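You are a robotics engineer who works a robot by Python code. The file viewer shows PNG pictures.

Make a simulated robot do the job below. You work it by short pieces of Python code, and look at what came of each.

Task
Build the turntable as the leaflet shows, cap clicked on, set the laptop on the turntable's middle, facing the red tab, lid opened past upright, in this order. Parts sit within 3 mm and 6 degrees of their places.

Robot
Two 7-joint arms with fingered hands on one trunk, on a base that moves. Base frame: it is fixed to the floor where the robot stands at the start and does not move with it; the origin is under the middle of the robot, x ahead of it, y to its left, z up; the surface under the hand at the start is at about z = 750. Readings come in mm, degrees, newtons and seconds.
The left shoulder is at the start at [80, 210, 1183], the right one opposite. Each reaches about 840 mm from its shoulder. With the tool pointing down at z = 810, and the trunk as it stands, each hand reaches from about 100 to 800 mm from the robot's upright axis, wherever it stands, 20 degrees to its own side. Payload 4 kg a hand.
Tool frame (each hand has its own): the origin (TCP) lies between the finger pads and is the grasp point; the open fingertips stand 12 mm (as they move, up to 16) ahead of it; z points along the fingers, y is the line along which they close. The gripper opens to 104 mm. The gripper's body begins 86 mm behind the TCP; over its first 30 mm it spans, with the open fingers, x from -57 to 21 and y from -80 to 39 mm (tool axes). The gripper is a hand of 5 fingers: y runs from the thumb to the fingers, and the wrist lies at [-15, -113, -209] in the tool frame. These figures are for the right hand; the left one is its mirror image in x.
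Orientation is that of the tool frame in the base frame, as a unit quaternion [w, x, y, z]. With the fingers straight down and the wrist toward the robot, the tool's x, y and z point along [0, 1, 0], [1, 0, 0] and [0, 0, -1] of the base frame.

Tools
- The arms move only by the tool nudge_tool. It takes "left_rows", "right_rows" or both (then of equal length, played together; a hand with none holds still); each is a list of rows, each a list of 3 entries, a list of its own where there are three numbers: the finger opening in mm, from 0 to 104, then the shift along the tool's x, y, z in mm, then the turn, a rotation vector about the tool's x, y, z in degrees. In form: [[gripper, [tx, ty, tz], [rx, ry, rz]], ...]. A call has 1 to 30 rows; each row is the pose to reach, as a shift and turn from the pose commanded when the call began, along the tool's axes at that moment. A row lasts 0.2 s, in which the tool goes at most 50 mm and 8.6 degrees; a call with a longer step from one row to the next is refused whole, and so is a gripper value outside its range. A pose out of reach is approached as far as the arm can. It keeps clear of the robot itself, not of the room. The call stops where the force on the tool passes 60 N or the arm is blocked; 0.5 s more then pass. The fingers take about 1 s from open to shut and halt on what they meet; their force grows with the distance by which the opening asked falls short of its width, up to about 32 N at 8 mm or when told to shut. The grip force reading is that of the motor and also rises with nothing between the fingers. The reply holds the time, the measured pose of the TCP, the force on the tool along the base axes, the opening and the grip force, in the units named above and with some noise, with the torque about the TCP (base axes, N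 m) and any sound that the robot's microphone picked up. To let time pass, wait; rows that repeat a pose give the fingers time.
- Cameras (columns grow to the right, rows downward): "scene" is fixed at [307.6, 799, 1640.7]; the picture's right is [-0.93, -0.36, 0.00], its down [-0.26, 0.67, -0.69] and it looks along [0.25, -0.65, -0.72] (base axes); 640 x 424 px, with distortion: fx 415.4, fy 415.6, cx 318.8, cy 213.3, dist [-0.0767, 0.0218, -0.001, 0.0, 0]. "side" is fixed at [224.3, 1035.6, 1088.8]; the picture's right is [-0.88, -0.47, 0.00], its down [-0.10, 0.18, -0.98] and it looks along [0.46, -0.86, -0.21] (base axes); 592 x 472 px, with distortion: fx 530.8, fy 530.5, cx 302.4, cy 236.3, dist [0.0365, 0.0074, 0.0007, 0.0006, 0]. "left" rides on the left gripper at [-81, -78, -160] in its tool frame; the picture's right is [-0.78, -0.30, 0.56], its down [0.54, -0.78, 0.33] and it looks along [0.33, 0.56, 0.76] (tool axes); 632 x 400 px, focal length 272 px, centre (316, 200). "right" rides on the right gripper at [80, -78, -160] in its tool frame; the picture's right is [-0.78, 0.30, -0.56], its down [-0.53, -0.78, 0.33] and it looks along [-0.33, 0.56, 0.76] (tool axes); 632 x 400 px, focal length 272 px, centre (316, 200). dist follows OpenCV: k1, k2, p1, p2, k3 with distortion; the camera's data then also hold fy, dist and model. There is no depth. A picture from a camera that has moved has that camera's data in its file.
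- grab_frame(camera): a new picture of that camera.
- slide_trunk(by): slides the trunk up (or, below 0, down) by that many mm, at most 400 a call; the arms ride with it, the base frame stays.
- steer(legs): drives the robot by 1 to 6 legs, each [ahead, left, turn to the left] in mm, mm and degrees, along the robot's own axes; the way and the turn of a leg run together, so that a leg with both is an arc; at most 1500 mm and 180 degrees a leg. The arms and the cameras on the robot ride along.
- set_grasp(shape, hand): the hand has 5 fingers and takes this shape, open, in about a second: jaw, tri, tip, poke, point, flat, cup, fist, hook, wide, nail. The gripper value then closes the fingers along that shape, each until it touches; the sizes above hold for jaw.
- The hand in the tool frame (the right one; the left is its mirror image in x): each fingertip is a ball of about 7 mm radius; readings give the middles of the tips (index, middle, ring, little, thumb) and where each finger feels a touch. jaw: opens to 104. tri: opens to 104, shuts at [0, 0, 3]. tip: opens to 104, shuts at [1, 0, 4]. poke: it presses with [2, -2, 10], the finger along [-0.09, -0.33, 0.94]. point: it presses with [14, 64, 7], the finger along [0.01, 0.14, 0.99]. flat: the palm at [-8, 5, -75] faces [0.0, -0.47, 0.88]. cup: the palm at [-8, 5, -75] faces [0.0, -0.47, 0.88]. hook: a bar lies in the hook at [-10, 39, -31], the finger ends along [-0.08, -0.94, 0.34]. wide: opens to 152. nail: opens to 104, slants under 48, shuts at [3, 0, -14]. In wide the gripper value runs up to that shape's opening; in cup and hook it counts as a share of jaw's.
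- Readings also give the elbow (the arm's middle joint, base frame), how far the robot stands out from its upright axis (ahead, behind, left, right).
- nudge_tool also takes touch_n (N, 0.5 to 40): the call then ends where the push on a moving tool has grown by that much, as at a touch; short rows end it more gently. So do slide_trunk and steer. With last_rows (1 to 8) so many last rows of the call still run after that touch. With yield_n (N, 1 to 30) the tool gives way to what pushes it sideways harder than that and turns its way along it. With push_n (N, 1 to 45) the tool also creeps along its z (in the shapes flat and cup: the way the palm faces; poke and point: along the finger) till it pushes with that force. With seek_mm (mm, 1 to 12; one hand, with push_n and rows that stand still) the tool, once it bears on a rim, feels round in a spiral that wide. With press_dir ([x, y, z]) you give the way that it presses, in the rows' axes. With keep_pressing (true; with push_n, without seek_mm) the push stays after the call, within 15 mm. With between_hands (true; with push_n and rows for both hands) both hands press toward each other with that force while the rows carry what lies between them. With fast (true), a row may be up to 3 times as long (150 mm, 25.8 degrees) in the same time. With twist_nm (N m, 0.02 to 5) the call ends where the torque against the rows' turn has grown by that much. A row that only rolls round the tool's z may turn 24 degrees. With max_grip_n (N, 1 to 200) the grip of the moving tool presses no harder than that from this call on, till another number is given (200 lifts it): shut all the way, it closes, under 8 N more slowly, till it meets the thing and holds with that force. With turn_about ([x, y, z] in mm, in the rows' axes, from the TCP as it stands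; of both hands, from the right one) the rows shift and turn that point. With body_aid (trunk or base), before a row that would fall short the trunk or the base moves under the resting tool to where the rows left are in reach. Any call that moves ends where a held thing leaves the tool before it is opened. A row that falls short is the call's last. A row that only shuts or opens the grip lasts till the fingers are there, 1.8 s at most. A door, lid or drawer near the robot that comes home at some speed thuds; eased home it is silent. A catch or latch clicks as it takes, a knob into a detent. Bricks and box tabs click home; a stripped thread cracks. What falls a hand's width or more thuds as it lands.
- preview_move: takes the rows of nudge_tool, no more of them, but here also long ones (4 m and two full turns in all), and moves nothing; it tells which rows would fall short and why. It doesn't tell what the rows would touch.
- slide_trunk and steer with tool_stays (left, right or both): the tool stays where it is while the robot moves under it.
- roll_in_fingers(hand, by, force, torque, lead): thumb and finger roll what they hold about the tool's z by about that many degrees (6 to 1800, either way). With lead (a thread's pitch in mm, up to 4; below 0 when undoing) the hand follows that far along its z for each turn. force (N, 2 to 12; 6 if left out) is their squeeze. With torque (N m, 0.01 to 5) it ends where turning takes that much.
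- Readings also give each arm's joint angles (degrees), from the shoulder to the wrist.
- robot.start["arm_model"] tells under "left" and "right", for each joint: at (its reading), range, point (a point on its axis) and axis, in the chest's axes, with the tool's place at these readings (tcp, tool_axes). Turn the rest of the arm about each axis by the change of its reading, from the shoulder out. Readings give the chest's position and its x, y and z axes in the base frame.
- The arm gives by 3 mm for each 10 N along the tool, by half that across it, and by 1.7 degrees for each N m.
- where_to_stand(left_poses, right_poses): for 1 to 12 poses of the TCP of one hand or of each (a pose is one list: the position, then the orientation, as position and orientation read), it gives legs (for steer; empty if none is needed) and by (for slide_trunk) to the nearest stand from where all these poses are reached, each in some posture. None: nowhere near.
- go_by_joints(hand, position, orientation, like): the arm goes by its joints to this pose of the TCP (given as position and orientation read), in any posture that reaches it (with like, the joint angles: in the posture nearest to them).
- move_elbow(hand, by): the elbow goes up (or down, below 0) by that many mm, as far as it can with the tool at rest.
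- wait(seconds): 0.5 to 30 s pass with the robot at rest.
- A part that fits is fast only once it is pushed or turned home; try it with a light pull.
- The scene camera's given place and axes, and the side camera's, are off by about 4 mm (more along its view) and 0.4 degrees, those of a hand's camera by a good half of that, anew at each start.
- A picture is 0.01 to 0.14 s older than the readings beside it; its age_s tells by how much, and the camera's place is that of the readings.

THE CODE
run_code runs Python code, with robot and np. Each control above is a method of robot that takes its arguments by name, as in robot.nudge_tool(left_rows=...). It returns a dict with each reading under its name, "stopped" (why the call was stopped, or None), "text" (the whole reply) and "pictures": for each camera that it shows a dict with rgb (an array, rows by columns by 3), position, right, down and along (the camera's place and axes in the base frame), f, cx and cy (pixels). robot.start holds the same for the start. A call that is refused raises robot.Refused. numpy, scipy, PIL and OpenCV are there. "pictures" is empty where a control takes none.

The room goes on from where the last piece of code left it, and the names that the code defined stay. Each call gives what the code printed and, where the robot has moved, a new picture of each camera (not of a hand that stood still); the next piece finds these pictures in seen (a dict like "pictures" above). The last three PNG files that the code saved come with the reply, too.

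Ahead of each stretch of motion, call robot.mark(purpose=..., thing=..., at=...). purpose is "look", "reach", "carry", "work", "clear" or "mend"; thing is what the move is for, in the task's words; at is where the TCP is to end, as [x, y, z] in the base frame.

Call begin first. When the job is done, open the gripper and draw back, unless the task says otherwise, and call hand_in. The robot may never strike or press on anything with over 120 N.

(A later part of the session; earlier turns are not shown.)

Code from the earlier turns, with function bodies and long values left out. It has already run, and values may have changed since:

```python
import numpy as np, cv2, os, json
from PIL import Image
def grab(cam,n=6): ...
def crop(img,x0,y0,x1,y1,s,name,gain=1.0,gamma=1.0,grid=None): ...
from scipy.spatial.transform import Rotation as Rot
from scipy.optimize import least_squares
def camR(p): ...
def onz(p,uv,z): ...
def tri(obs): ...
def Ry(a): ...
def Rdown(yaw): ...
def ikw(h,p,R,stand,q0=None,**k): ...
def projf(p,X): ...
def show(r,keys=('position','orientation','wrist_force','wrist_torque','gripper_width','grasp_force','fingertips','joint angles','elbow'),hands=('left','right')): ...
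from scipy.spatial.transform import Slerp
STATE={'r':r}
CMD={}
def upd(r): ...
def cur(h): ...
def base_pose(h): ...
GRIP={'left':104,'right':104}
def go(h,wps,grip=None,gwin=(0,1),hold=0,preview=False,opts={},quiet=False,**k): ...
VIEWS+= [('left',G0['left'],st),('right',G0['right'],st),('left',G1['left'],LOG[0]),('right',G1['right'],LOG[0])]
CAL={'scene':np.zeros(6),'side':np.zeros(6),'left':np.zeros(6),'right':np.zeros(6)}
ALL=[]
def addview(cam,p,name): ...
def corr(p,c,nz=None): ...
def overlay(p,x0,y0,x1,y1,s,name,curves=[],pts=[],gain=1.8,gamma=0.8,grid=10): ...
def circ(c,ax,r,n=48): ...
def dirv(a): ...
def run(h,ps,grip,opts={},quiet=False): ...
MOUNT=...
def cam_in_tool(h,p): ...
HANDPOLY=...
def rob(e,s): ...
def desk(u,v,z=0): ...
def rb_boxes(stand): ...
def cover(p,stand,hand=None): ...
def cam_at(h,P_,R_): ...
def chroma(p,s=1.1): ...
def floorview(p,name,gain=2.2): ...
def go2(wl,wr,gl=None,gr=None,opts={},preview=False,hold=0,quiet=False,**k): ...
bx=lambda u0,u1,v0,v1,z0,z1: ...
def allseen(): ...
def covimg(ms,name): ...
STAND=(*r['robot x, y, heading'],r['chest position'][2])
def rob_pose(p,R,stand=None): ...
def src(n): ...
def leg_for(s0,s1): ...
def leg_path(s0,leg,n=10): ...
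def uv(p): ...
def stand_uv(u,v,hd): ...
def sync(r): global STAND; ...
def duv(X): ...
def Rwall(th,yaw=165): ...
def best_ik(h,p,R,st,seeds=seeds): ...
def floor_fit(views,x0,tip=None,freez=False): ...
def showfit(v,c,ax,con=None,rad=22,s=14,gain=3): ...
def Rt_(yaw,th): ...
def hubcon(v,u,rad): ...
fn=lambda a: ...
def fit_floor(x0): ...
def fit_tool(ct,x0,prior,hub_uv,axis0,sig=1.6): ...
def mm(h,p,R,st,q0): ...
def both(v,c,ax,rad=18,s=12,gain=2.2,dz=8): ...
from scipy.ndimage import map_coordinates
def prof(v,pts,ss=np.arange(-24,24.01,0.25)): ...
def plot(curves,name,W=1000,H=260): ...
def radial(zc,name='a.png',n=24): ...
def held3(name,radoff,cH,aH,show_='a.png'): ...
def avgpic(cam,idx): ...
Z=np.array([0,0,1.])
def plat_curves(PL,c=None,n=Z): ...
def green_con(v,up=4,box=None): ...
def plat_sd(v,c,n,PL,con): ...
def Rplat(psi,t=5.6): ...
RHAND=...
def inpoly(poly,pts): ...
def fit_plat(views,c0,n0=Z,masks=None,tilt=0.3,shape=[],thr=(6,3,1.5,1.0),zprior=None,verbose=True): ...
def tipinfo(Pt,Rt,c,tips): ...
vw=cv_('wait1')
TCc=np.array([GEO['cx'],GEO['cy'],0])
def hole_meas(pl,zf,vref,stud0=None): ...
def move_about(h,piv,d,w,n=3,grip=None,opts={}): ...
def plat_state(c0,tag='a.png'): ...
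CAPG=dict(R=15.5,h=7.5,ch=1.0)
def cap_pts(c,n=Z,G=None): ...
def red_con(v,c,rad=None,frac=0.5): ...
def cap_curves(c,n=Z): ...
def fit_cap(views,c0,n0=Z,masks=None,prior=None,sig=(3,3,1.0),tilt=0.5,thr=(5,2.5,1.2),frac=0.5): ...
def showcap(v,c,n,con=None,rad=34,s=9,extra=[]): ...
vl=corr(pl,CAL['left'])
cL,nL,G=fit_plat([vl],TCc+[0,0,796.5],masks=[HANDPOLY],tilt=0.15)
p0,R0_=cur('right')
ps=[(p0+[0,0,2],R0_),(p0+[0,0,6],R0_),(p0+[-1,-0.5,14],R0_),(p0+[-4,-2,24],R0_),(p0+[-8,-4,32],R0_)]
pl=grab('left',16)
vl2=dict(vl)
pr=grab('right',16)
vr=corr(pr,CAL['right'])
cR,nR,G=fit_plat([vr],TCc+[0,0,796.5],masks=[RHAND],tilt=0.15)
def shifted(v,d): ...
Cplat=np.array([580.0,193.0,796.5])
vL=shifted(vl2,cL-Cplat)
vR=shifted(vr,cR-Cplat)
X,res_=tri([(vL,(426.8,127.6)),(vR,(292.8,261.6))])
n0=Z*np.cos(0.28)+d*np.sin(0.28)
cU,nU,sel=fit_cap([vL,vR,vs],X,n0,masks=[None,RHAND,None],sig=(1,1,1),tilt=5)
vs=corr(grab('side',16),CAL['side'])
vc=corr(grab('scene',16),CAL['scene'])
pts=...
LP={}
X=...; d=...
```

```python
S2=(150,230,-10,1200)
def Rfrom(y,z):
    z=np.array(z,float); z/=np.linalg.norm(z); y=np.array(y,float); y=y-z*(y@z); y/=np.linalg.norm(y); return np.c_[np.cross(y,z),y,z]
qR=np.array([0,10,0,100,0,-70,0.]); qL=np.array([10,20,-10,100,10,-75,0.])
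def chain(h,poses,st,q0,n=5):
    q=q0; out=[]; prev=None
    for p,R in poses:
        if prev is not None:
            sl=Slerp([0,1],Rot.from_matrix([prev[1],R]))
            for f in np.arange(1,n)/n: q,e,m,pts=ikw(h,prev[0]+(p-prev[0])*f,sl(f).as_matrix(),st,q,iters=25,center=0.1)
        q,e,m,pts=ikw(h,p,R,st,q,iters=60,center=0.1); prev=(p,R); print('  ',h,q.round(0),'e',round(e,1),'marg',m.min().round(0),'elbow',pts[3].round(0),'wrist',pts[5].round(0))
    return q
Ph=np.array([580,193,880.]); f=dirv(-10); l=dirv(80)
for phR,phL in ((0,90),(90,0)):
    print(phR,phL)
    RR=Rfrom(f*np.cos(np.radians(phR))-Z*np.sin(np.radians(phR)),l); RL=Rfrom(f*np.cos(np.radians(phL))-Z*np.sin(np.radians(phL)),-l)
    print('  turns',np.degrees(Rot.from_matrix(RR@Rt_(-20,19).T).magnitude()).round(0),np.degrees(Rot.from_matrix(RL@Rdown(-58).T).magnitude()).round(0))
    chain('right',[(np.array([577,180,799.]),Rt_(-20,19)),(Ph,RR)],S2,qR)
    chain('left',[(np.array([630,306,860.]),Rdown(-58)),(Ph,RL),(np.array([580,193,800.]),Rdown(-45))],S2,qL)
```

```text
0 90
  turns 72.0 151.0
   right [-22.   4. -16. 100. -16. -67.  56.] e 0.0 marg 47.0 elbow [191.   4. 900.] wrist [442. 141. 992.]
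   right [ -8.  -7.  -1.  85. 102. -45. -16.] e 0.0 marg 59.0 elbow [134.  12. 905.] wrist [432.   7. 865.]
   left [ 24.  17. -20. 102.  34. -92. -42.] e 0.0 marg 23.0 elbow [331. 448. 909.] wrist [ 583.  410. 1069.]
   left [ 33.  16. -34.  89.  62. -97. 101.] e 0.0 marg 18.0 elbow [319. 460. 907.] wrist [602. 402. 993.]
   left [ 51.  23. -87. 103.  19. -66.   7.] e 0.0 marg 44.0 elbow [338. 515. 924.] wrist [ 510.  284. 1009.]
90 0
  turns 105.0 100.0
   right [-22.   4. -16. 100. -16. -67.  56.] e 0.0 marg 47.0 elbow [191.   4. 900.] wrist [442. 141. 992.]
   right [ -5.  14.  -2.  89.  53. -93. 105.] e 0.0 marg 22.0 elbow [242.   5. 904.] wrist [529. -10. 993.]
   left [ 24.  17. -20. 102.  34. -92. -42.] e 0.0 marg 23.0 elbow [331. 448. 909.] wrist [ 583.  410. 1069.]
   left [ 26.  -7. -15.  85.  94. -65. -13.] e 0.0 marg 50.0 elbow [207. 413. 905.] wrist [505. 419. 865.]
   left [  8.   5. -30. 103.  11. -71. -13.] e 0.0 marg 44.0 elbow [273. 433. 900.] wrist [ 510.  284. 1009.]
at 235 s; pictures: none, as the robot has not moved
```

```python
sync(STATE['r']); L=leg_for(STAND[:3],S2[:3]); print(L)
robot.mark(purpose='mend',thing='cap',at=[577.,180.,799.])
r=sync(robot.steer(legs=[L],tool_stays='both')); show(r)
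r=upd(robot.set_grasp(shape='tip',hand='right')); GRIP['right']=104; show(r,hands=('right',))
```

```text
STAND (37.0, -45.3, -12.1, 1199.7) uv [ 47. -34.] stopped None
[58.14274100756632, 291.87056420579836, 2.0999999999999996]
STAND (146.0, 230.2, -9.9, 1200.3) uv [ 81. 260.] stopped None
t 241.6 stopped None base [146.0, 230.2, -9.9] chest [150.3, 230.2, 1200.3]
  left {'position': [629.2, 305.7, 860.4], 'orientation': [0.002, 0.961, 0.278, -0.002], 'wrist_force': [-0.6, -0.4, 0.6], 'wrist_torque': [0.01, 0.0, -0.02], 'gripper_width': 36.6, 'grasp_force': 0.0, 'fingertips': [[0.1, 26.3, 3.5], [8.1, -3.8, -48.0], [24.8, -7.3, -54.8], [36.1, -7.9, -62.4], [0.2, -25.9, 3.4]], 'joint angles': [64.3, 41.7, -80.9, 102.9, 55.8, -70.7, -20.5], 'elbow': [358.7, 592.0, 974.9]}
  right {'position': [568.2, 187.6, 846.2], 'orientation': [0.001, 0.536, 0.844, -0.002], 'wrist_force': [0.5, 0.3, -0.5], 'wrist_torque': [-0.04, -0.03, 0.0], 'gripper_width': 41.0, 'grasp_force': 0.0, 'fingertips': [[7.9, 27.9, 4.0], [-9.4, 27.8, 4.3], [-25.3, -6.7, -55.8], [-36.1, -7.0, -61.8], [0.0, -28.9, 3.5]], 'joint angles': [-30.2, 12.3, -2.8, 104.4, 1.5, -79.7, -1.7], 'elbow': [234.1, 23.3, 902.4]}
t 242.5 stopped None base [145.9, 230.1, -9.9] chest [150.5, 229.7, 1200.3]
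  right {'position': [568.5, 187.4, 846.1], 'orientation': [0.001, 0.536, 0.844, -0.002], 'wrist_force': [0.4, 0.2, -0.6], 'wrist_torque': [0.01, 0.01, -0.04], 'gripper_width': 97.8, 'grasp_force': 0.0, 'fingertips': [[0.9, 57.4, 3.0], [-8.3, -4.1, -44.1], [-25.3, -6.7, -55.8], [-36.1, -7.0, -61.8], [-0.6, -59.0, 1.6]], 'joint angles': [-30.3, 12.4, -2.8, 104.3, 1.5, -79.7, -1.7], 'elbow': [234.1, 23.3, 902.4]}
at 243 s; pictures: scene, right, side
```

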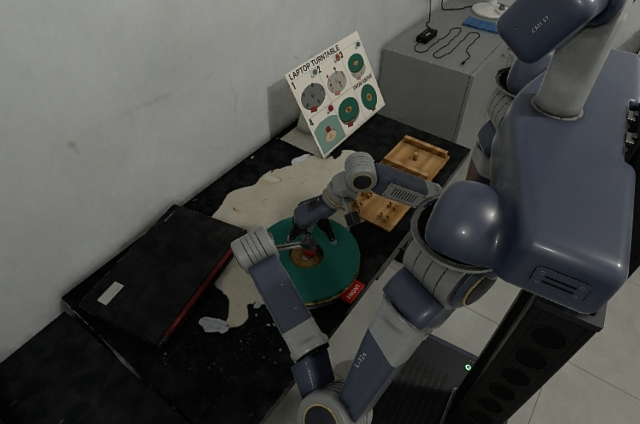

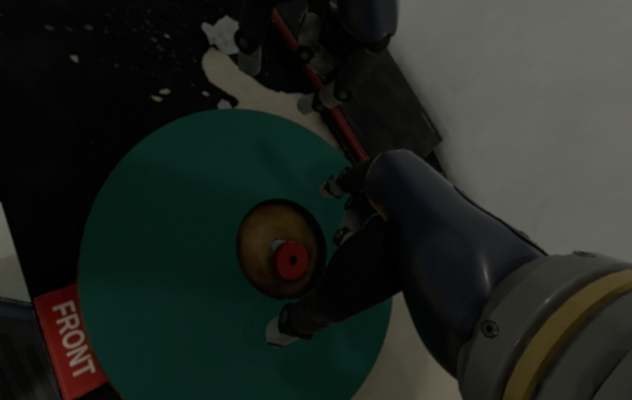

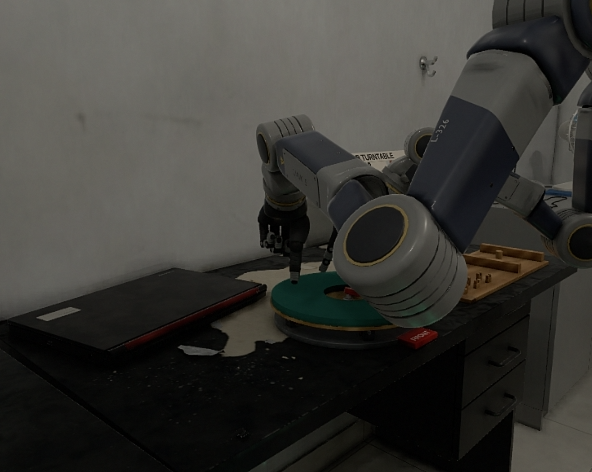

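```python
def loc_view(h,n=16,mask=None):
    p=grab(h,n); v=corr(p,CAL[h]); c,nn,G=fit_plat([v],Cplat,masks=[HANDPOLY if h=='left' else RHAND],tilt=0.1,verbose=False)
    t,M=MOUNT[h]; R=camR(p).T@M; P=p['position']-R@t
    print(h,'shift',(c-Cplat).round(2),'tool',(P-(c-Cplat)).round(1),'reading',cur(h)[0])
    return shifted(v,c-Cplat),P-(c-Cplat),R,p
vL,PtL,RtL,pl=loc_view('left'); vR,PtR,RtR,pr=loc_view('right')
def edge_fit(views,model,x0,sig,srch=(3,1.5,1.0),masks=None,chan=None,verbose=True):
    """model(x,v)->(points Nx3 on edges, tangents Nx3); strongest colour step along the normal"""
    x=np.array(x0,float); x0=x.copy()
    for s in srch:
        meas=[]
        for j,v in enumerate(views):
            P,T,keep=model(x,v); u=projf(v,P); t=projf(v,P+T*0.2)-u; t/=np.linalg.norm(t,axis=1)[:,None]; nn=np.c_[t[:,1],-t[:,0]]
            ss=np.arange(-s-0.5,s+0.51,0.25); Q=u[:,None]+ss[None,:,None]*nn[:,None]
            img=np.sqrt(np.maximum(v['rgb'],0)+2)
            I=np.stack([map_coordinates(img[...,i],[Q[...,1],Q[...,0]],order=3,mode='nearest') for i in range(3)],-1)
            g=np.linalg.norm(I[:,4:]-I[:,:-4],axis=-1); k=g.argmax(1); off=ss[2:-2][k]; st=g.max(1)
            ok=keep&(st>0.45)&(k>0)&(k<g.shape[1]-1)
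            if masks and masks[j] is not None: ok&=~inpoly(masks[j],u)
            meas.append((ok,u+off[:,None]*nn,nn))
        def res(x):
            out=[(x-x0)/np.array(sig)]
            for v,(ok,q,nn) in zip(views,meas): out.append(rob(((projf(v,model(x,v)[0])-q)*nn).sum(1)[ok],max(0.3,s/4))*0.6)
            return np.concatenate(out)
        xx=x.copy(); sol=least_squares(lambda d:res(xx+d),np.zeros(len(x)),jac=lambda d:np.array([(res(xx+d+0.02*e)-res(xx+d-0.02*e))/0.04 for e in np.eye(len(x))]).T,max_nfev=12); x=xx+sol.x
    if verbose: print('fit',x.round(2),'sd',np.sqrt(np.diag(np.linalg.inv(sol.jac.T@sol.jac))).round(2),[int(m[0].sum()) for m in meas])
    return x,[m[1][m[0]] for m in meas]
def cap_model(n0,shape=False):
    """x[:3] = middle of the cap, axis n points out of the hole face"""
    e1=np.cross(n0,[0.3,0.9,0.1]); e1/=np.linalg.norm(e1); e2=np.cross(n0,e1); ang=np.linspace(0,2*np.pi,48,endpoint=False)
    def axis(x): n=n0+np.radians(x[3])*e1+np.radians(x[4])*e2; return n/np.linalg.norm(n)
    def model(x,v):
        n=axis(x); a=e1-n*(e1@n); a/=np.linalg.norm(a); b=np.cross(n,a); R_,h=(x[5],x[6]) if shape else (CAPG['R'],CAPG['h'])
        rad=np.cos(ang)[:,None]*a+np.sin(ang)[:,None]*b; tan=np.cross(n,rad); los=np.array(v['position'])-x[:3]; los/=np.linalg.norm(los); front=los@n>0; side=rad@los
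        P=[x[:3]+n*h/2+rad*R_, x[:3]-n*(h/2-0.4)+rad*(R_-0.4), (x[:3]+n*h/2+rad*3.4)[::3]]
        K=[np.ones(48,bool) if front else side>0.1, side>0.1 if front else side<-0.1, np.full(16,front)]
        return np.vstack(P),np.vstack([tan,tan,tan[::3]]),np.concatenate(K)
    return model,axis
def show2(v,m,n,con=None,rad=30,s=9,extra=[]):
    u=projf(v,m)[0].astype(int); h=CAPG['h']; im=overlay(v,u[0]-rad,u[1]-rad,u[0]+rad,u[1]+rad,s,None,[circ(m+n*h/2,n,CAPG['R']),(circ(m-n*(h/2-0.4),n,CAPG['R']-0.4),(255,255,0)),circ(m+n*h/2,n,3.4)]+extra,gain=2.8)
    if con is not None:
        for q in con: cv2.circle(im,tuple(((q-[u[0]-rad,u[1]-rad]+0.5)*s).astype(int).tolist()),2,(0,255,0),-1)
    return im
n0=Z*np.cos(0.33)+dirv(-112)*np.sin(0.33); X=np.array([576.4,179.3,798.8])
mod,axis=cap_model(n0,True)
x,cons=edge_fit([vL,vR],mod,np.r_[X-n0*4.6,0,0,15.5,9.3],[2,2,2,6,6,0.5,0.7]); mU=x[:3]; nU=axis(x); CAPG.update(R=x[5],h=x[6])
print('tilt',np.degrees(np.arccos(nU[2])),'toward',np.degrees(np.arctan2(nU[1],nU[0])))
Image.fromarray(np.hstack([show2(v,mU,nU,c_) for v,c_ in zip((vL,vR),cons)])).save('a.png')
```

```text
left shift [-0.3  -1.58  0.61] tool [627.8 307.  858. ] reading [629.4 305.4 860.3]
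right shift [1.93 0.13 1.24] tool [568.1 189.3 846.6] reading [568.5 187.4 846.1]
fit [577.44 179.78 793.04  -0.1   -2.23  16.4    9.32] sd [0.11 0.11 0.21 0.51 0.46 0.08 0.19] [75, 75]
tilt 16.673765862619895 toward -112.1428116903816
at 249 s; pictures: a.png
```

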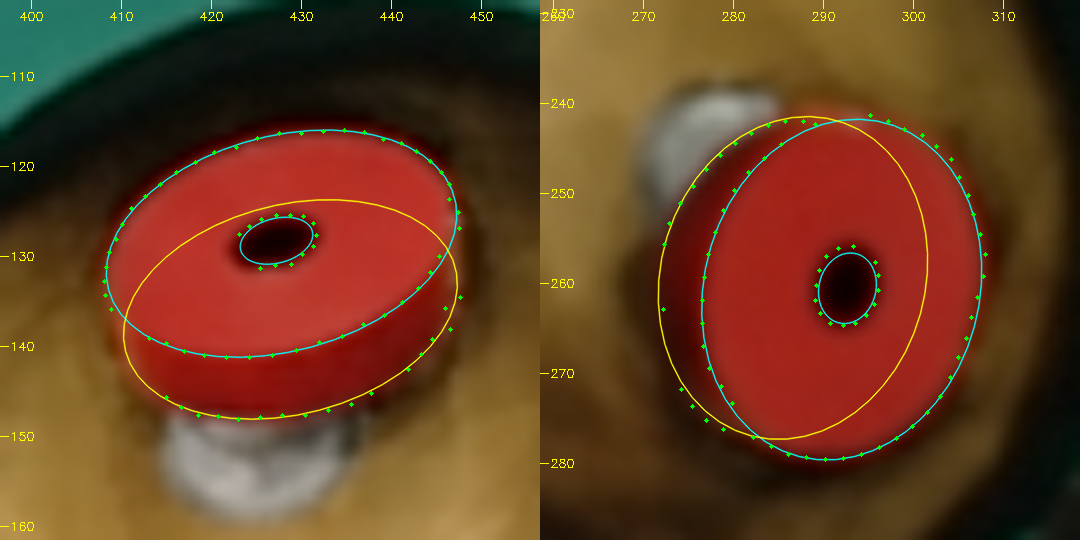

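```python
CAPG.update(R=16.3,h=9.3)
Rg=Rt_(-22.1,16.7); print(Rg[:,2]@nU); Pg=mU-Rg@np.array([0,0,3.3])
CMD['right']=(PtR,RtR)
robot.mark(purpose='mend',thing='cap',at=[float(v) for v in Pg])
r=go('right',[(Pg-Rg[:,2]*21,Rg)],grip=46,hold=1)
vR,PtR,RtR,pr=loc_view('right'); vL,PtL,RtL,pl=loc_view('left')
mod,axis=cap_model(nU); x,cons=edge_fit([vR],mod,np.r_[mU,0,0],[1,1,0.5,1,1],masks=[None]); print('in tool',RtR.T@(x[:3]-PtR))
Image.fromarray(np.hstack([show2(vR,x[:3],axis(x),cons[0],rad=45,s=7),show2(vL,mU,nU,rad=45,s=7)])).save('a.png')
```

```text
-0.9999998721600292
t 252.5 stopped None base [146.0, 230.2, -9.9] chest [150.3, 229.7, 1200.3]
  right {'position': [577.9, 172.5, 815.2], 'orientation': [-0.08, 0.821, 0.552, 0.12], 'wrist_force': [-0.6, 0.7, -0.1], 'wrist_torque': [0.01, -0.01, 0.02], 'gripper_width': 45.8, 'grasp_force': 0.0, 'fingertips': [[-0.6, 29.3, 4.0], [-9.1, -3.4, -46.9], [-25.1, -7.1, -54.3], [-37.4, -7.7, -62.9], [0.2, -31.9, 2.9]], 'joint angles': [-36.0, 4.9, -3.0, 103.0, -20.0, -72.8, 56.9], 'elbow': [194.3, 10.6, 900.8]}
  ["right joints allow a turn about the tool's z of: [170.0, -240.0]"]
  rows 9 err [ 3.1 -0.8 -1.1] [-0.13 -0.02 -0.08]
right shift [0.97 1.01 1.09] tool [576.7 173.2 815.5] reading [577.9 172.5 815.2]
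left shift [-0.37 -1.51  0.6 ] tool [627.8 307.  858.1] reading [629.4 305.4 860.3]
fit [577.   180.37 793.42   0.28  -0.26] sd [0.16 0.13 0.42 0.64 0.63] [68]
in tool [ 0.1  -2.51 23.1 ]
at 253 s; pictures: scene, right, side, a.png
```

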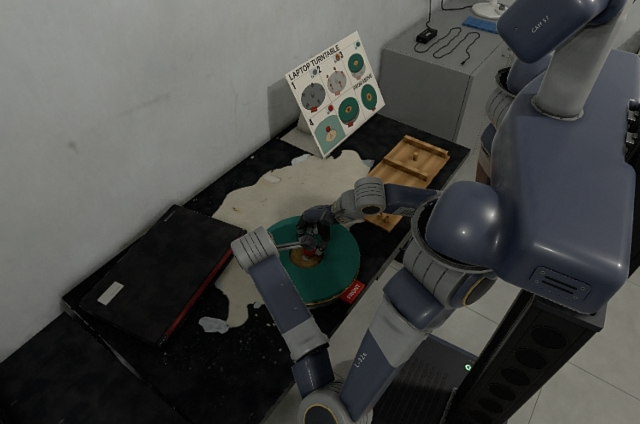

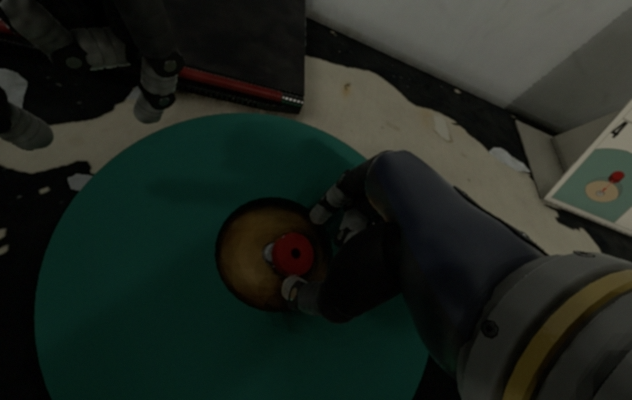

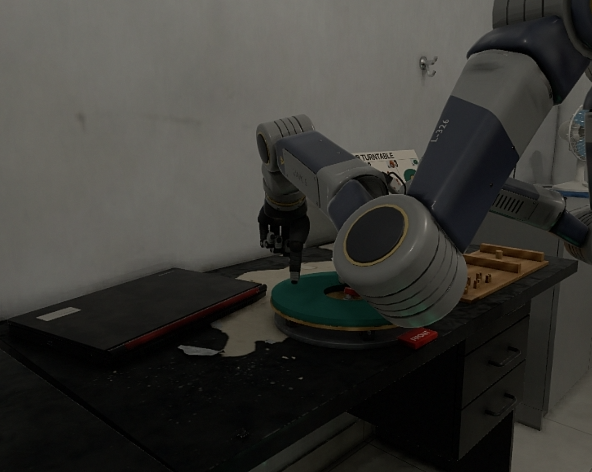

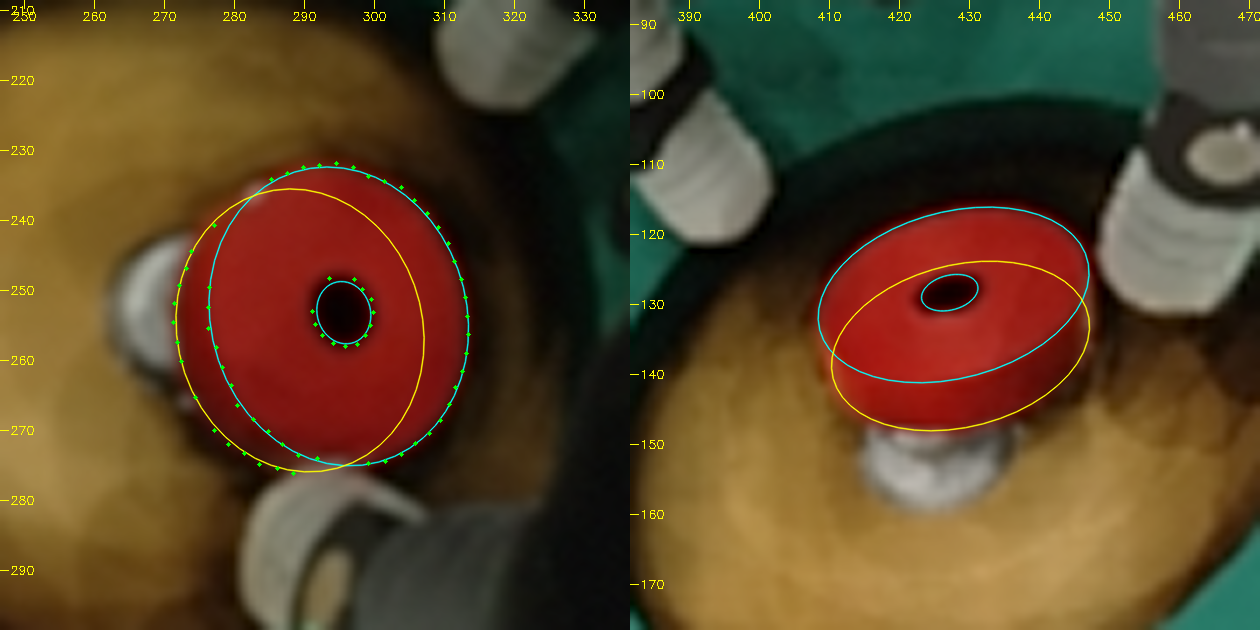

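```python
p0,R0_=base_pose('right'); dl=R0_@np.array([0.1,-2.1,0]); zt=R0_[:,2]
zs=[4,9,13,16,17.5,18.7,19.7,20.7,21.7]
r=run('right',[(p0+dl*min(1,(i+1)/2)+zt*z,R0_) for i,z in enumerate(zs)],[42]*9,opts=dict(touch_n=2.0))
vR,PtR,RtR,pr=loc_view('right'); vL,PtL,RtL,pl=loc_view('left')
mod,axis=cap_model(nU); x,cons=edge_fit([vR],mod,np.r_[mU,0,0],[1,1,0.5,1,1],masks=[None]); print('in tool',RtR.T@(x[:3]-PtR))
tips=np.array(r['right_fingertips'])[[0,4]]
ex_=lambda v:[(circ(PtR+RtR@t,(PtR+RtR@t-v['position'])/np.linalg.norm(PtR+RtR@t-v['position']),7),(255,0,255)) for t in tips]
Image.fromarray(np.hstack([show2(vR,x[:3],axis(x),cons[0],rad=50,s=6,extra=ex_(vR)),show2(vL,mU,nU,rad=50,s=6,extra=ex_(vL))])).save('a.png')
```

```text
t 254.3 stopped stopped in row 6 (right hand): the force on the tool changed by as much as was asked; the commanded pose now lies on the row's line, as far along as the tool got base [146.0, 230.2, -9.9] chest [150.4, 229.7, 1200.3]
  right {'position': [576.8, 178.4, 801.4], 'orientation': [-0.08, 0.821, 0.552, 0.12], 'wrist_force': [-0.5, 0.2, -0.6], 'wrist_torque': [0.01, 0.03, -0.02], 'gripper_width': 42.3, 'grasp_force': 0.1, 'fingertips': [[1.0, 28.2, 3.6], [-9.1, -3.4, -46.9], [-25.1, -7.1, -54.3], [-37.4, -7.7, -62.9], [0.1, -28.2, 2.8]], 'joint angles': [-36.4, 4.5, -3.5, 100.6, -20.8, -70.5, 58.9], 'elbow': [193.0, 9.1, 898.8]}
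  ["right joints allow a turn about the tool's z of: [170.0, -240.0]", "stopped in row 6 (right hand): the force on the tool changed by as much as was asked; the commanded pose now lies on the row's line, as far along as the tool got"]
  rows 9 err [ 1.5 -1.6  5.8] [-0.13 -0.02 -0.08]
right shift [ 0.82 -1.22  1.  ] tool [576.8 179.  801.4] reading [576.8 178.4 801.4]
left shift [-0.44 -1.56  0.65] tool [627.9 307.  858. ] reading [629.4 305.4 860.2]
fit [577.17 180.43 793.56   0.39  -0.03] sd [0.18 0.15 0.42 0.59 0.64] [70]
in tool [-0.84 -0.2   7.91]
at 254 s; pictures: scene, right, side, a.png
```

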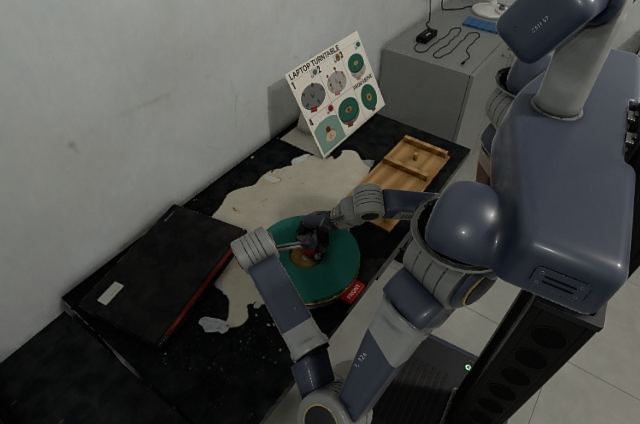

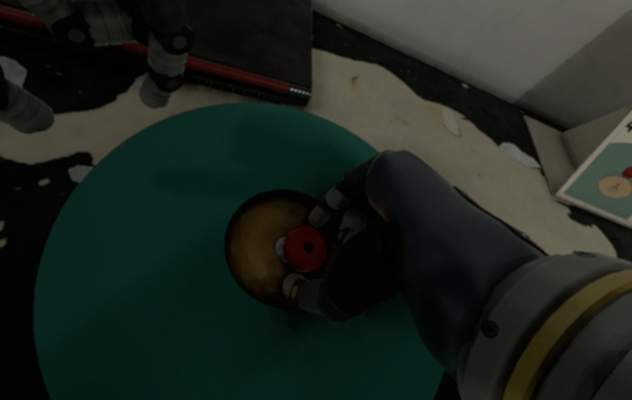

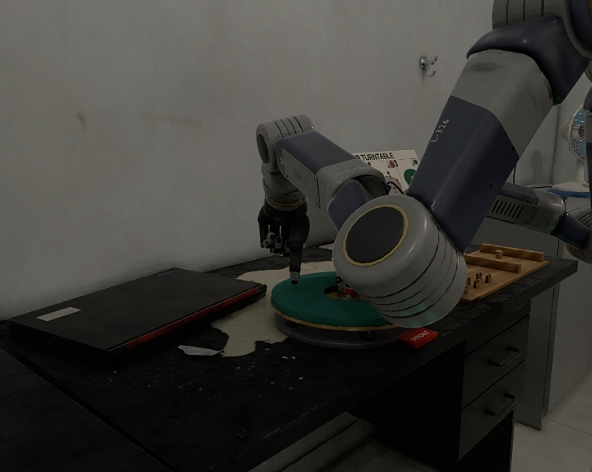

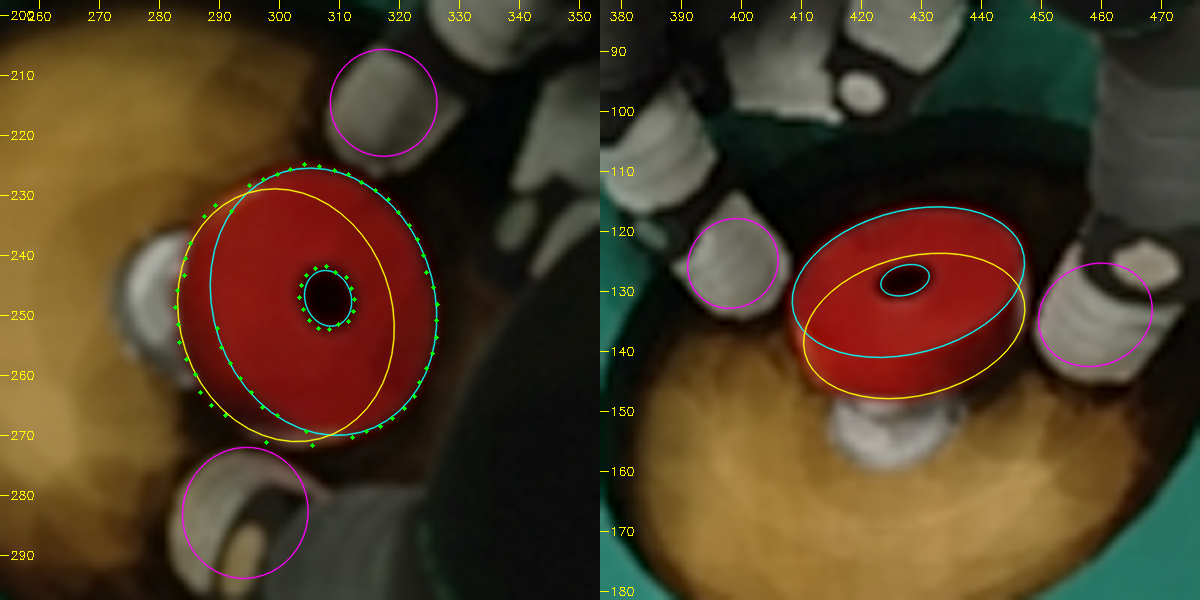

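```python
p0,R0_=cur('right'); CMD['right']=(p0,R0_); zt=R0_[:,2]; dl=R0_@np.array([-0.7,-0.3,0])
zs=[0.8,2.0,3.0,3.9,4.7,5.4]
r=run('right',[(p0+dl+zt*z,R0_) for z in zs],[38.5]*6,opts=dict(touch_n=3.0))
vR,PtR,RtR,pr=loc_view('right'); vL,PtL,RtL,pl=loc_view('left')
mod,axis=cap_model(nU); x,cons=edge_fit([vR],mod,np.r_[mU,0,0],[1,1,0.5,1,1],masks=[None]); print('in tool',RtR.T@(x[:3]-PtR))
tips=np.array(r['right_fingertips'])[[0,4]]
Image.fromarray(np.hstack([show2(vR,x[:3],axis(x),cons[0],rad=50,s=6,extra=ex_(vR)),show2(vL,mU,nU,rad=50,s=6,extra=ex_(vL))])).save('a.png')
```

```text
t 255.4 stopped stopped in row 3 (right hand): the force on the tool changed by as much as was asked; the commanded pose now lies on the row's line, as far along as the tool got base [146.0, 230.2, -9.9] chest [151.3, 229.3, 1201.6]
  right {'position': [577.2, 178.7, 801.5], 'orientation': [-0.08, 0.821, 0.552, 0.121], 'wrist_force': [1.4, -0.4, 3.6], 'wrist_torque': [0.03, 0.1, 0.0], 'gripper_width': 35.8, 'grasp_force': 0.1, 'fingertips': [[-0.3, 27.0, 5.0], [-9.1, -3.4, -46.9], [-25.1, -7.1, -54.3], [-37.1, -7.2, -61.0], [0.7, -26.9, 3.4]], 'joint angles': [-36.4, 4.5, -3.5, 100.5, -20.8, -70.4, 58.9], 'elbow': [193.3, 10.2, 901.9]}
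  ["right joints allow a turn about the tool's z of: [170.0, -240.0]", "stopped in row 3 (right hand): the force on the tool changed by as much as was asked; the commanded pose now lies on the row's line, as far along as the tool got"]
  right_touch: [-, -, -, -, [-5.9, -28.8, 12.4]]
  rows 6 err [ 0.3 -0.6  5.5] [ 0.06 -0.09 -0.01]
right shift [ 0.91 -1.15  1.  ] tool [577.1 179.2 801.5] reading [577.2 178.7 801.5]
left shift [-0.32 -1.46  0.63] tool [627.7 306.8 858. ] reading [628.9 306.3 859.9]
fit [576.82 180.11 793.39   0.3   -0.24] sd [0.17 0.15 0.42 0.58 0.64] [65]
in tool [-1.57 -0.62  8.04]
at 256 s; pictures: scene, right, side, a.png
```

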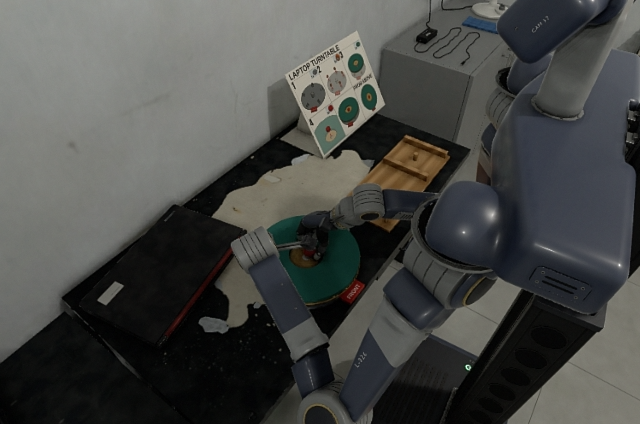

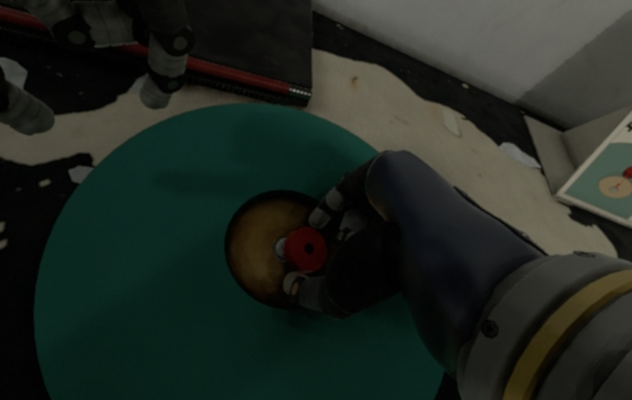

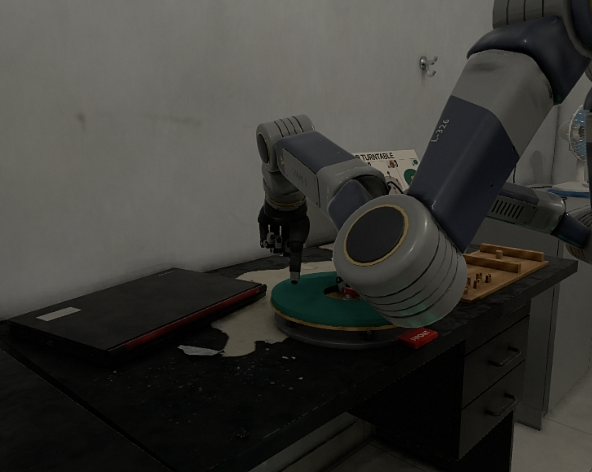

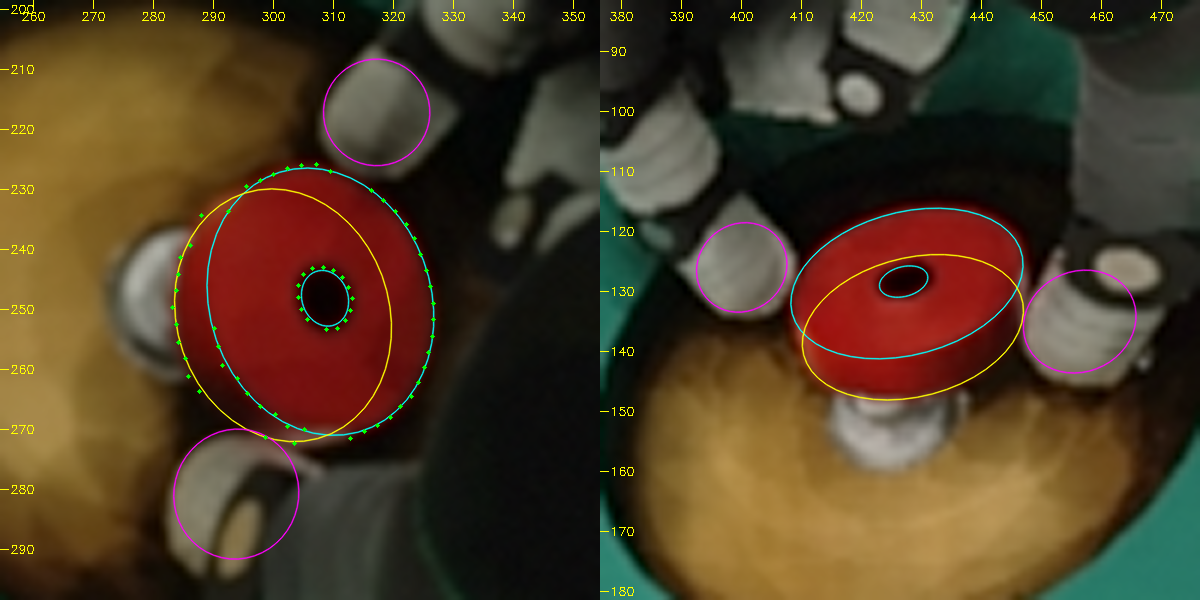

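```python
ang=np.linspace(0,2*np.pi,40,endpoint=False); radv=np.c_[np.cos(ang),np.sin(ang),0*ang]; tanv=np.cross(Z,radv)
# earlier unobstructed views of the bare centre
vA=shifted(vl,cL-Cplat)                       # left, oblique
pW=[p for h,p,_ in VIEWS if h=='left'][-1]; vB=dict(vw); vB['rgb']=pW['rgb']; cB,_,_=fit_plat([vB],Cplat,masks=[HANDPOLY],tilt=0.1); vB=shifted(vB,cB-Cplat)
def m_centre(x,v):
    c=np.array([x[0],x[1],0]); los=np.array(v['position'])-Cplat; los[2]=0; far=(radv@los)<-0.45*np.linalg.norm(los)
    return np.vstack([c+[0,0,x[2]]+radv*x[3],c+[0,0,x[4]]+radv*x[5],Cplat*[1,1,0]+[0,0,x[6]]+radv*x[7],Cplat+radv*x[7]]),np.vstack([tanv]*4),np.r_[np.ones(40,bool),np.ones(40,bool),far,np.ones(40,bool)]
xc,cons=edge_fit([vA,vB],m_centre,[580,193,786,10.1,791,3.4,786,45.1],[1,1,3,1,3,1,3,1],srch=(2,1.5,1))
ims=[]
for v,con in zip((vA,vB),cons):
    u=projf(v,Cplat-[0,0,8])[0].astype(int); P,_,K=m_centre(xc,v); rad=60
    im=overlay(v,u[0]-rad,u[1]-rad,u[0]+rad,u[1]+rad,5,None,[P[i*40:(i+1)*40] for i in range(4)],gain=2.4); ims.append(im)
Image.fromarray(np.hstack(ims)).save('a.png')
```

```text
plat [579.48 193.03 796.09   0.06   0.09] sd [0.12 0.12 0.18 0.09 0.08] [(185, 110)] mad [np.float64(0.15)]
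fit [579.64 192.93 784.41   9.59 792.47   4.06 784.81  44.68] sd [0.07 0.11 0.33 0.05 0.32 0.08 0.24 0.05] [110, 99]
at 256 s; pictures: a.png
```

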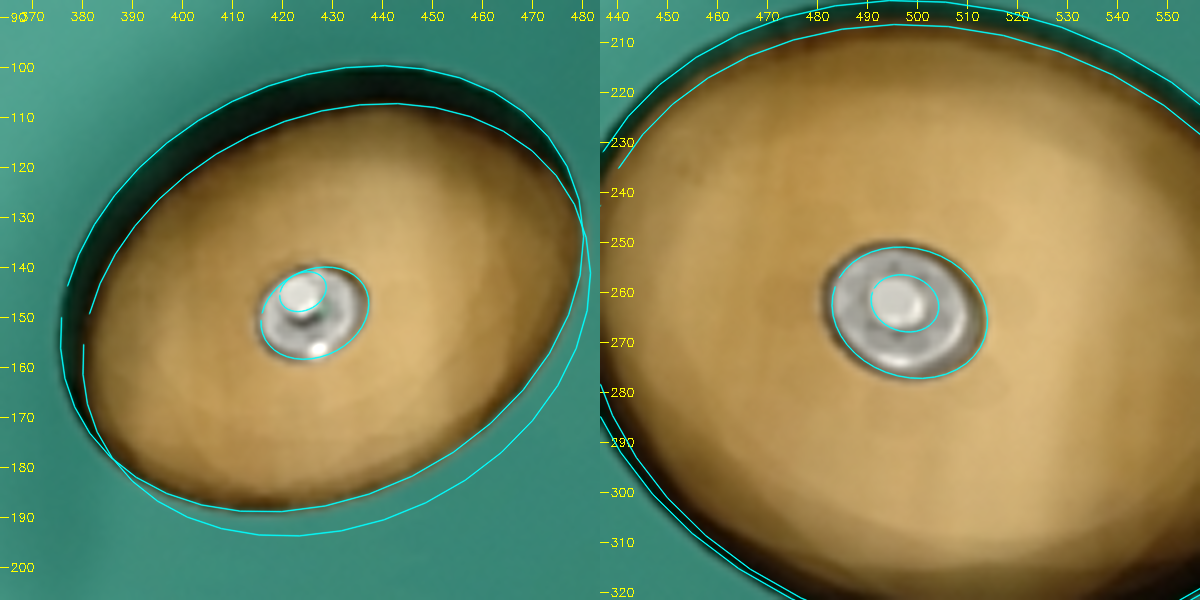

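```python
p0,R0_=cur('right'); CMD['right']=(p0,R0_); piv=p0+R0_@np.array([0,0,3.6]); ps=[]
for f,dz in ((0.3,0.6),(0.65,0.2),(1.0,-0.5),(1.0,-1.0)):
    Rn=R0_@Ry(-16.7*f); ps.append((piv-Rn@np.array([0,0,3.6])+[0,0,dz]-dirv(68)*0.7*f,Rn))
r=run('right',ps+[ps[-1]],38.5); print(r.get('right_mean force'))
vR,PtR,RtR,pr=loc_view('right'); vL,PtL,RtL,pl=loc_view('left')
mod,axis=cap_model(nU); x,cons=edge_fit([vR],mod,np.r_[mU,0,0],[1,1,0.5,1,1],masks=[None]); print('in tool',RtR.T@(x[:3]-PtR))
tips=np.array(r['right_fingertips'])[[0,4]]
Image.fromarray(np.hstack([show2(vR,x[:3],axis(x),cons[0],rad=50,s=6,extra=ex_(vR)),show2(vL,mU,nU,rad=50,s=6,extra=ex_(vL))])).save('a.png')
```

```text
t 257.1 stopped None base [146.0, 230.2, -9.9] chest [151.2, 229.7, 1201.7]
  right {'position': [576.1, 178.2, 800.1], 'orientation': [-0.001, 0.831, 0.557, 0.0], 'wrist_force': [1.0, 0.3, 4.0], 'wrist_torque': [0.01, 0.04, 0.01], 'gripper_width': 40.3, 'grasp_force': 7.9, 'fingertips': [[-0.3, 25.2, 4.7], [-9.1, -3.4, -46.9], [-25.1, -6.5, -55.9], [-37.1, -7.2, -61.0], [0.7, -26.9, 3.4]], 'joint angles': [-40.0, 14.5, -7.1, 92.1, -29.6, -86.3, 56.3], 'elbow': [241.4, 36.7, 905.8]}
  ["right joints allow a turn about the tool's z of: [80.0, -230.0]"]
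  right_touch: [[2.3, 27.9, 11.6], -, -, -, [3.8, -30.6, 12.2]]
  rows 5 err [-1.2 -0.8 -0.6] [ 0.16  0.18 -0.15]
None
right shift [-0.22 -2.42  0.06] tool [577.3 180.9 800. ] reading [576.1 178.2 800.1]
left shift [-0.13 -2.29  0.52] tool [627.5 307.9 858.2] reading [628.7 306.6 860.1]
fit [577.44 179.54 793.29  -0.18  -1.26] sd [0.13 0.27 0.41 0.54 0.54] [62]
in tool [-1.25  0.63  6.68]
at 257 s; pictures: scene, right, side, a.png
```

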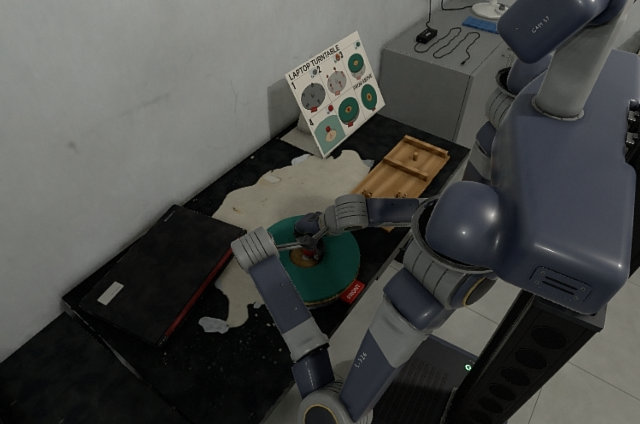

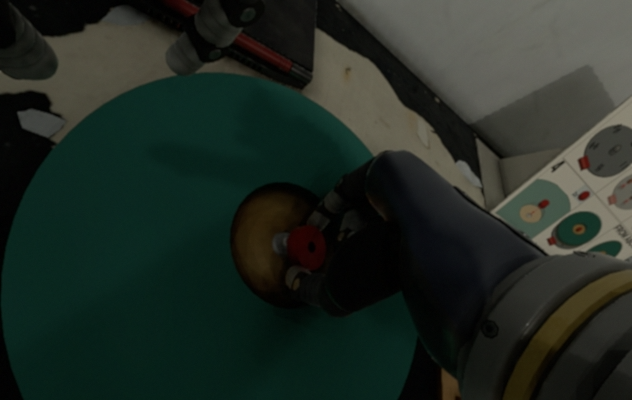

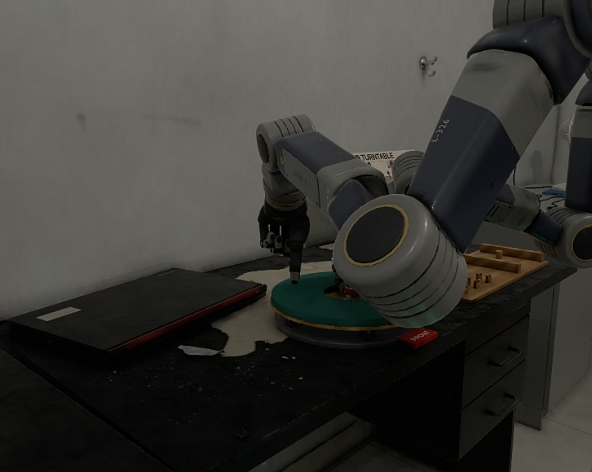

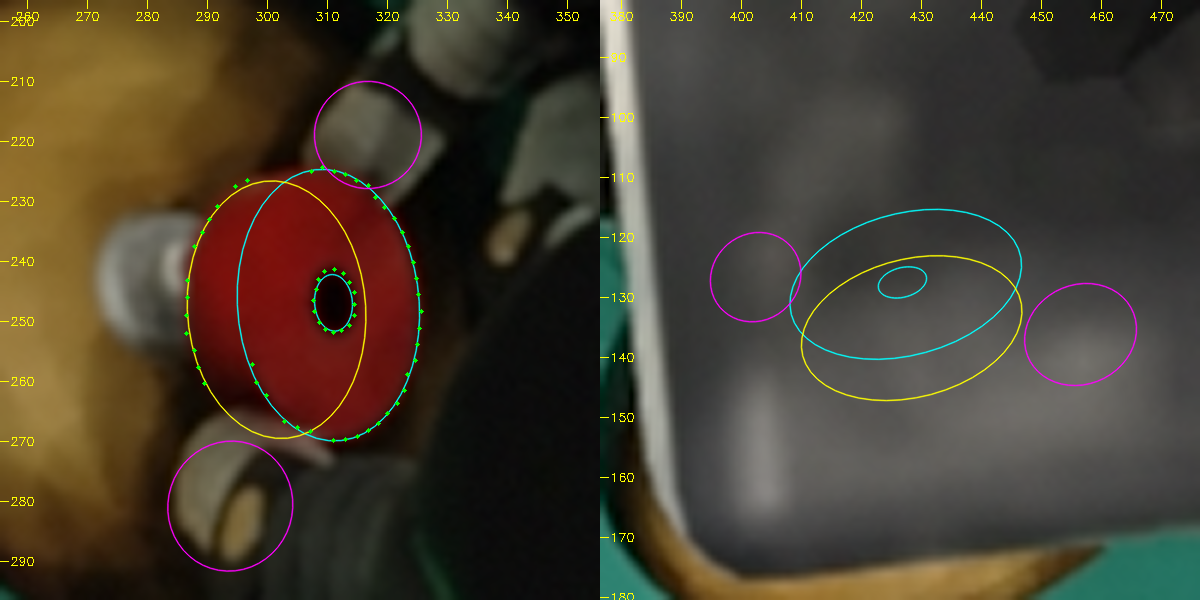

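```python
p0,R0_=base_pose('right'); p=p0+R0_@np.array([-1.0,0.3,-1.2])
r=run('right',[(p,R0_),(p,R0_)],[36,18],opts=dict(max_grip_n=7))
def held_cap(h,m0,n0,sig=(1.5,1.5,1.5,4,4),n=12,srch=(3,1.5,1.0)):
    p=grab(h,n); ct=cam_in_tool(h,p); mod,axis=cap_model(n0); x,cons=edge_fit([ct],mod,np.r_[m0,0,0],sig,srch=srch); nn=axis(x); print('  axis',nn.round(3))
    return x[:3],nn,show2(ct,x[:3],nn,cons[0],rad=42,s=7)
mH,nH,im1=held_cap('right',np.array([-0.3,0.3,7.5]),RtR.T@nU)
assert r['right_gripper_width']>24
r=run('right',[(p+[0,0,z],R0_) for z in (2.5,7,13,13,13,13,13)],18)
mH,nH,im2=held_cap('right',mH,nH)
Image.fromarray(np.hstack([im1,im2])).save('a.png')
```

```text
t 258.4 stopped None base [146.0, 230.2, -9.9] chest [151.3, 229.7, 1201.7]
  right {'position': [575.3, 177.1, 800.3], 'orientation': [-0.001, 0.831, 0.557, 0.001], 'wrist_force': [-0.7, 0.2, 2.3], 'wrist_torque': [-0.04, 0.02, 0.0], 'gripper_width': 29.7, 'grasp_force': 6.9, 'fingertips': [[0.8, 20.7, 4.5], [-9.4, -3.6, -54.6], [-24.7, -7.4, -60.8], [-35.5, -7.0, -66.5], [0.7, -20.7, 1.6]], 'joint angles': [-39.9, 14.2, -7.1, 92.5, -29.6, -86.3, 56.2], 'elbow': [238.6, 34.8, 909.6]}
  ["right joints allow a turn about the tool's z of: [90.0, -240.0]"]
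  right_touch: [[1.9, 16.3, 4.8], -, -, -, [-0.3, -14.1, 3.6]]
  rows 2 err [-1.9 -0.9 -1.6] [ 0.22  0.08 -0.14]
fit [-0.99  1.17  7.29  3.24 -2.86] sd [0.4  0.4  0.79 0.77 0.83] [54]
  axis [-0.22  0.03 -0.97]
t 260.1 stopped None base [146.0, 230.2, -9.9] chest [151.6, 229.6, 1201.6]
  right {'position': [577.1, 177.9, 813.1], 'orientation': [-0.001, 0.831, 0.557, 0.0], 'wrist_force': [0.4, 0.7, 0.5], 'wrist_torque': [-0.02, 0.0, -0.03], 'gripper_width': 28.7, 'grasp_force': 7.5, 'fingertips': [[0.8, 20.7, 4.5], [-9.2, -3.0, -58.4], [-24.5, -5.3, -65.1], [-37.4, -6.5, -70.0], [0.5, -19.6, 2.6]], 'joint angles': [-40.0, 15.3, -7.1, 93.8, -29.5, -88.4, 55.2], 'elbow': [242.9, 37.5, 906.7]}
  ["right joints allow a turn about the tool's z of: [140.0, -240.0]"]
  right_touch: [[1.0, 15.5, 4.6], -, -, -, [-0.1, -14.7, 4.1]]
  rows 7 err [-0.1 -0.1 -1.8] [ 0.16  0.18 -0.15]
fit [-1.13  0.92  7.17  0.07  0.93] sd [0.44 0.45 0.89 0.78 0.82] [52]
  axis [-0.23  0.02 -0.97]
at 260 s; pictures: scene, right, side, a.png
```

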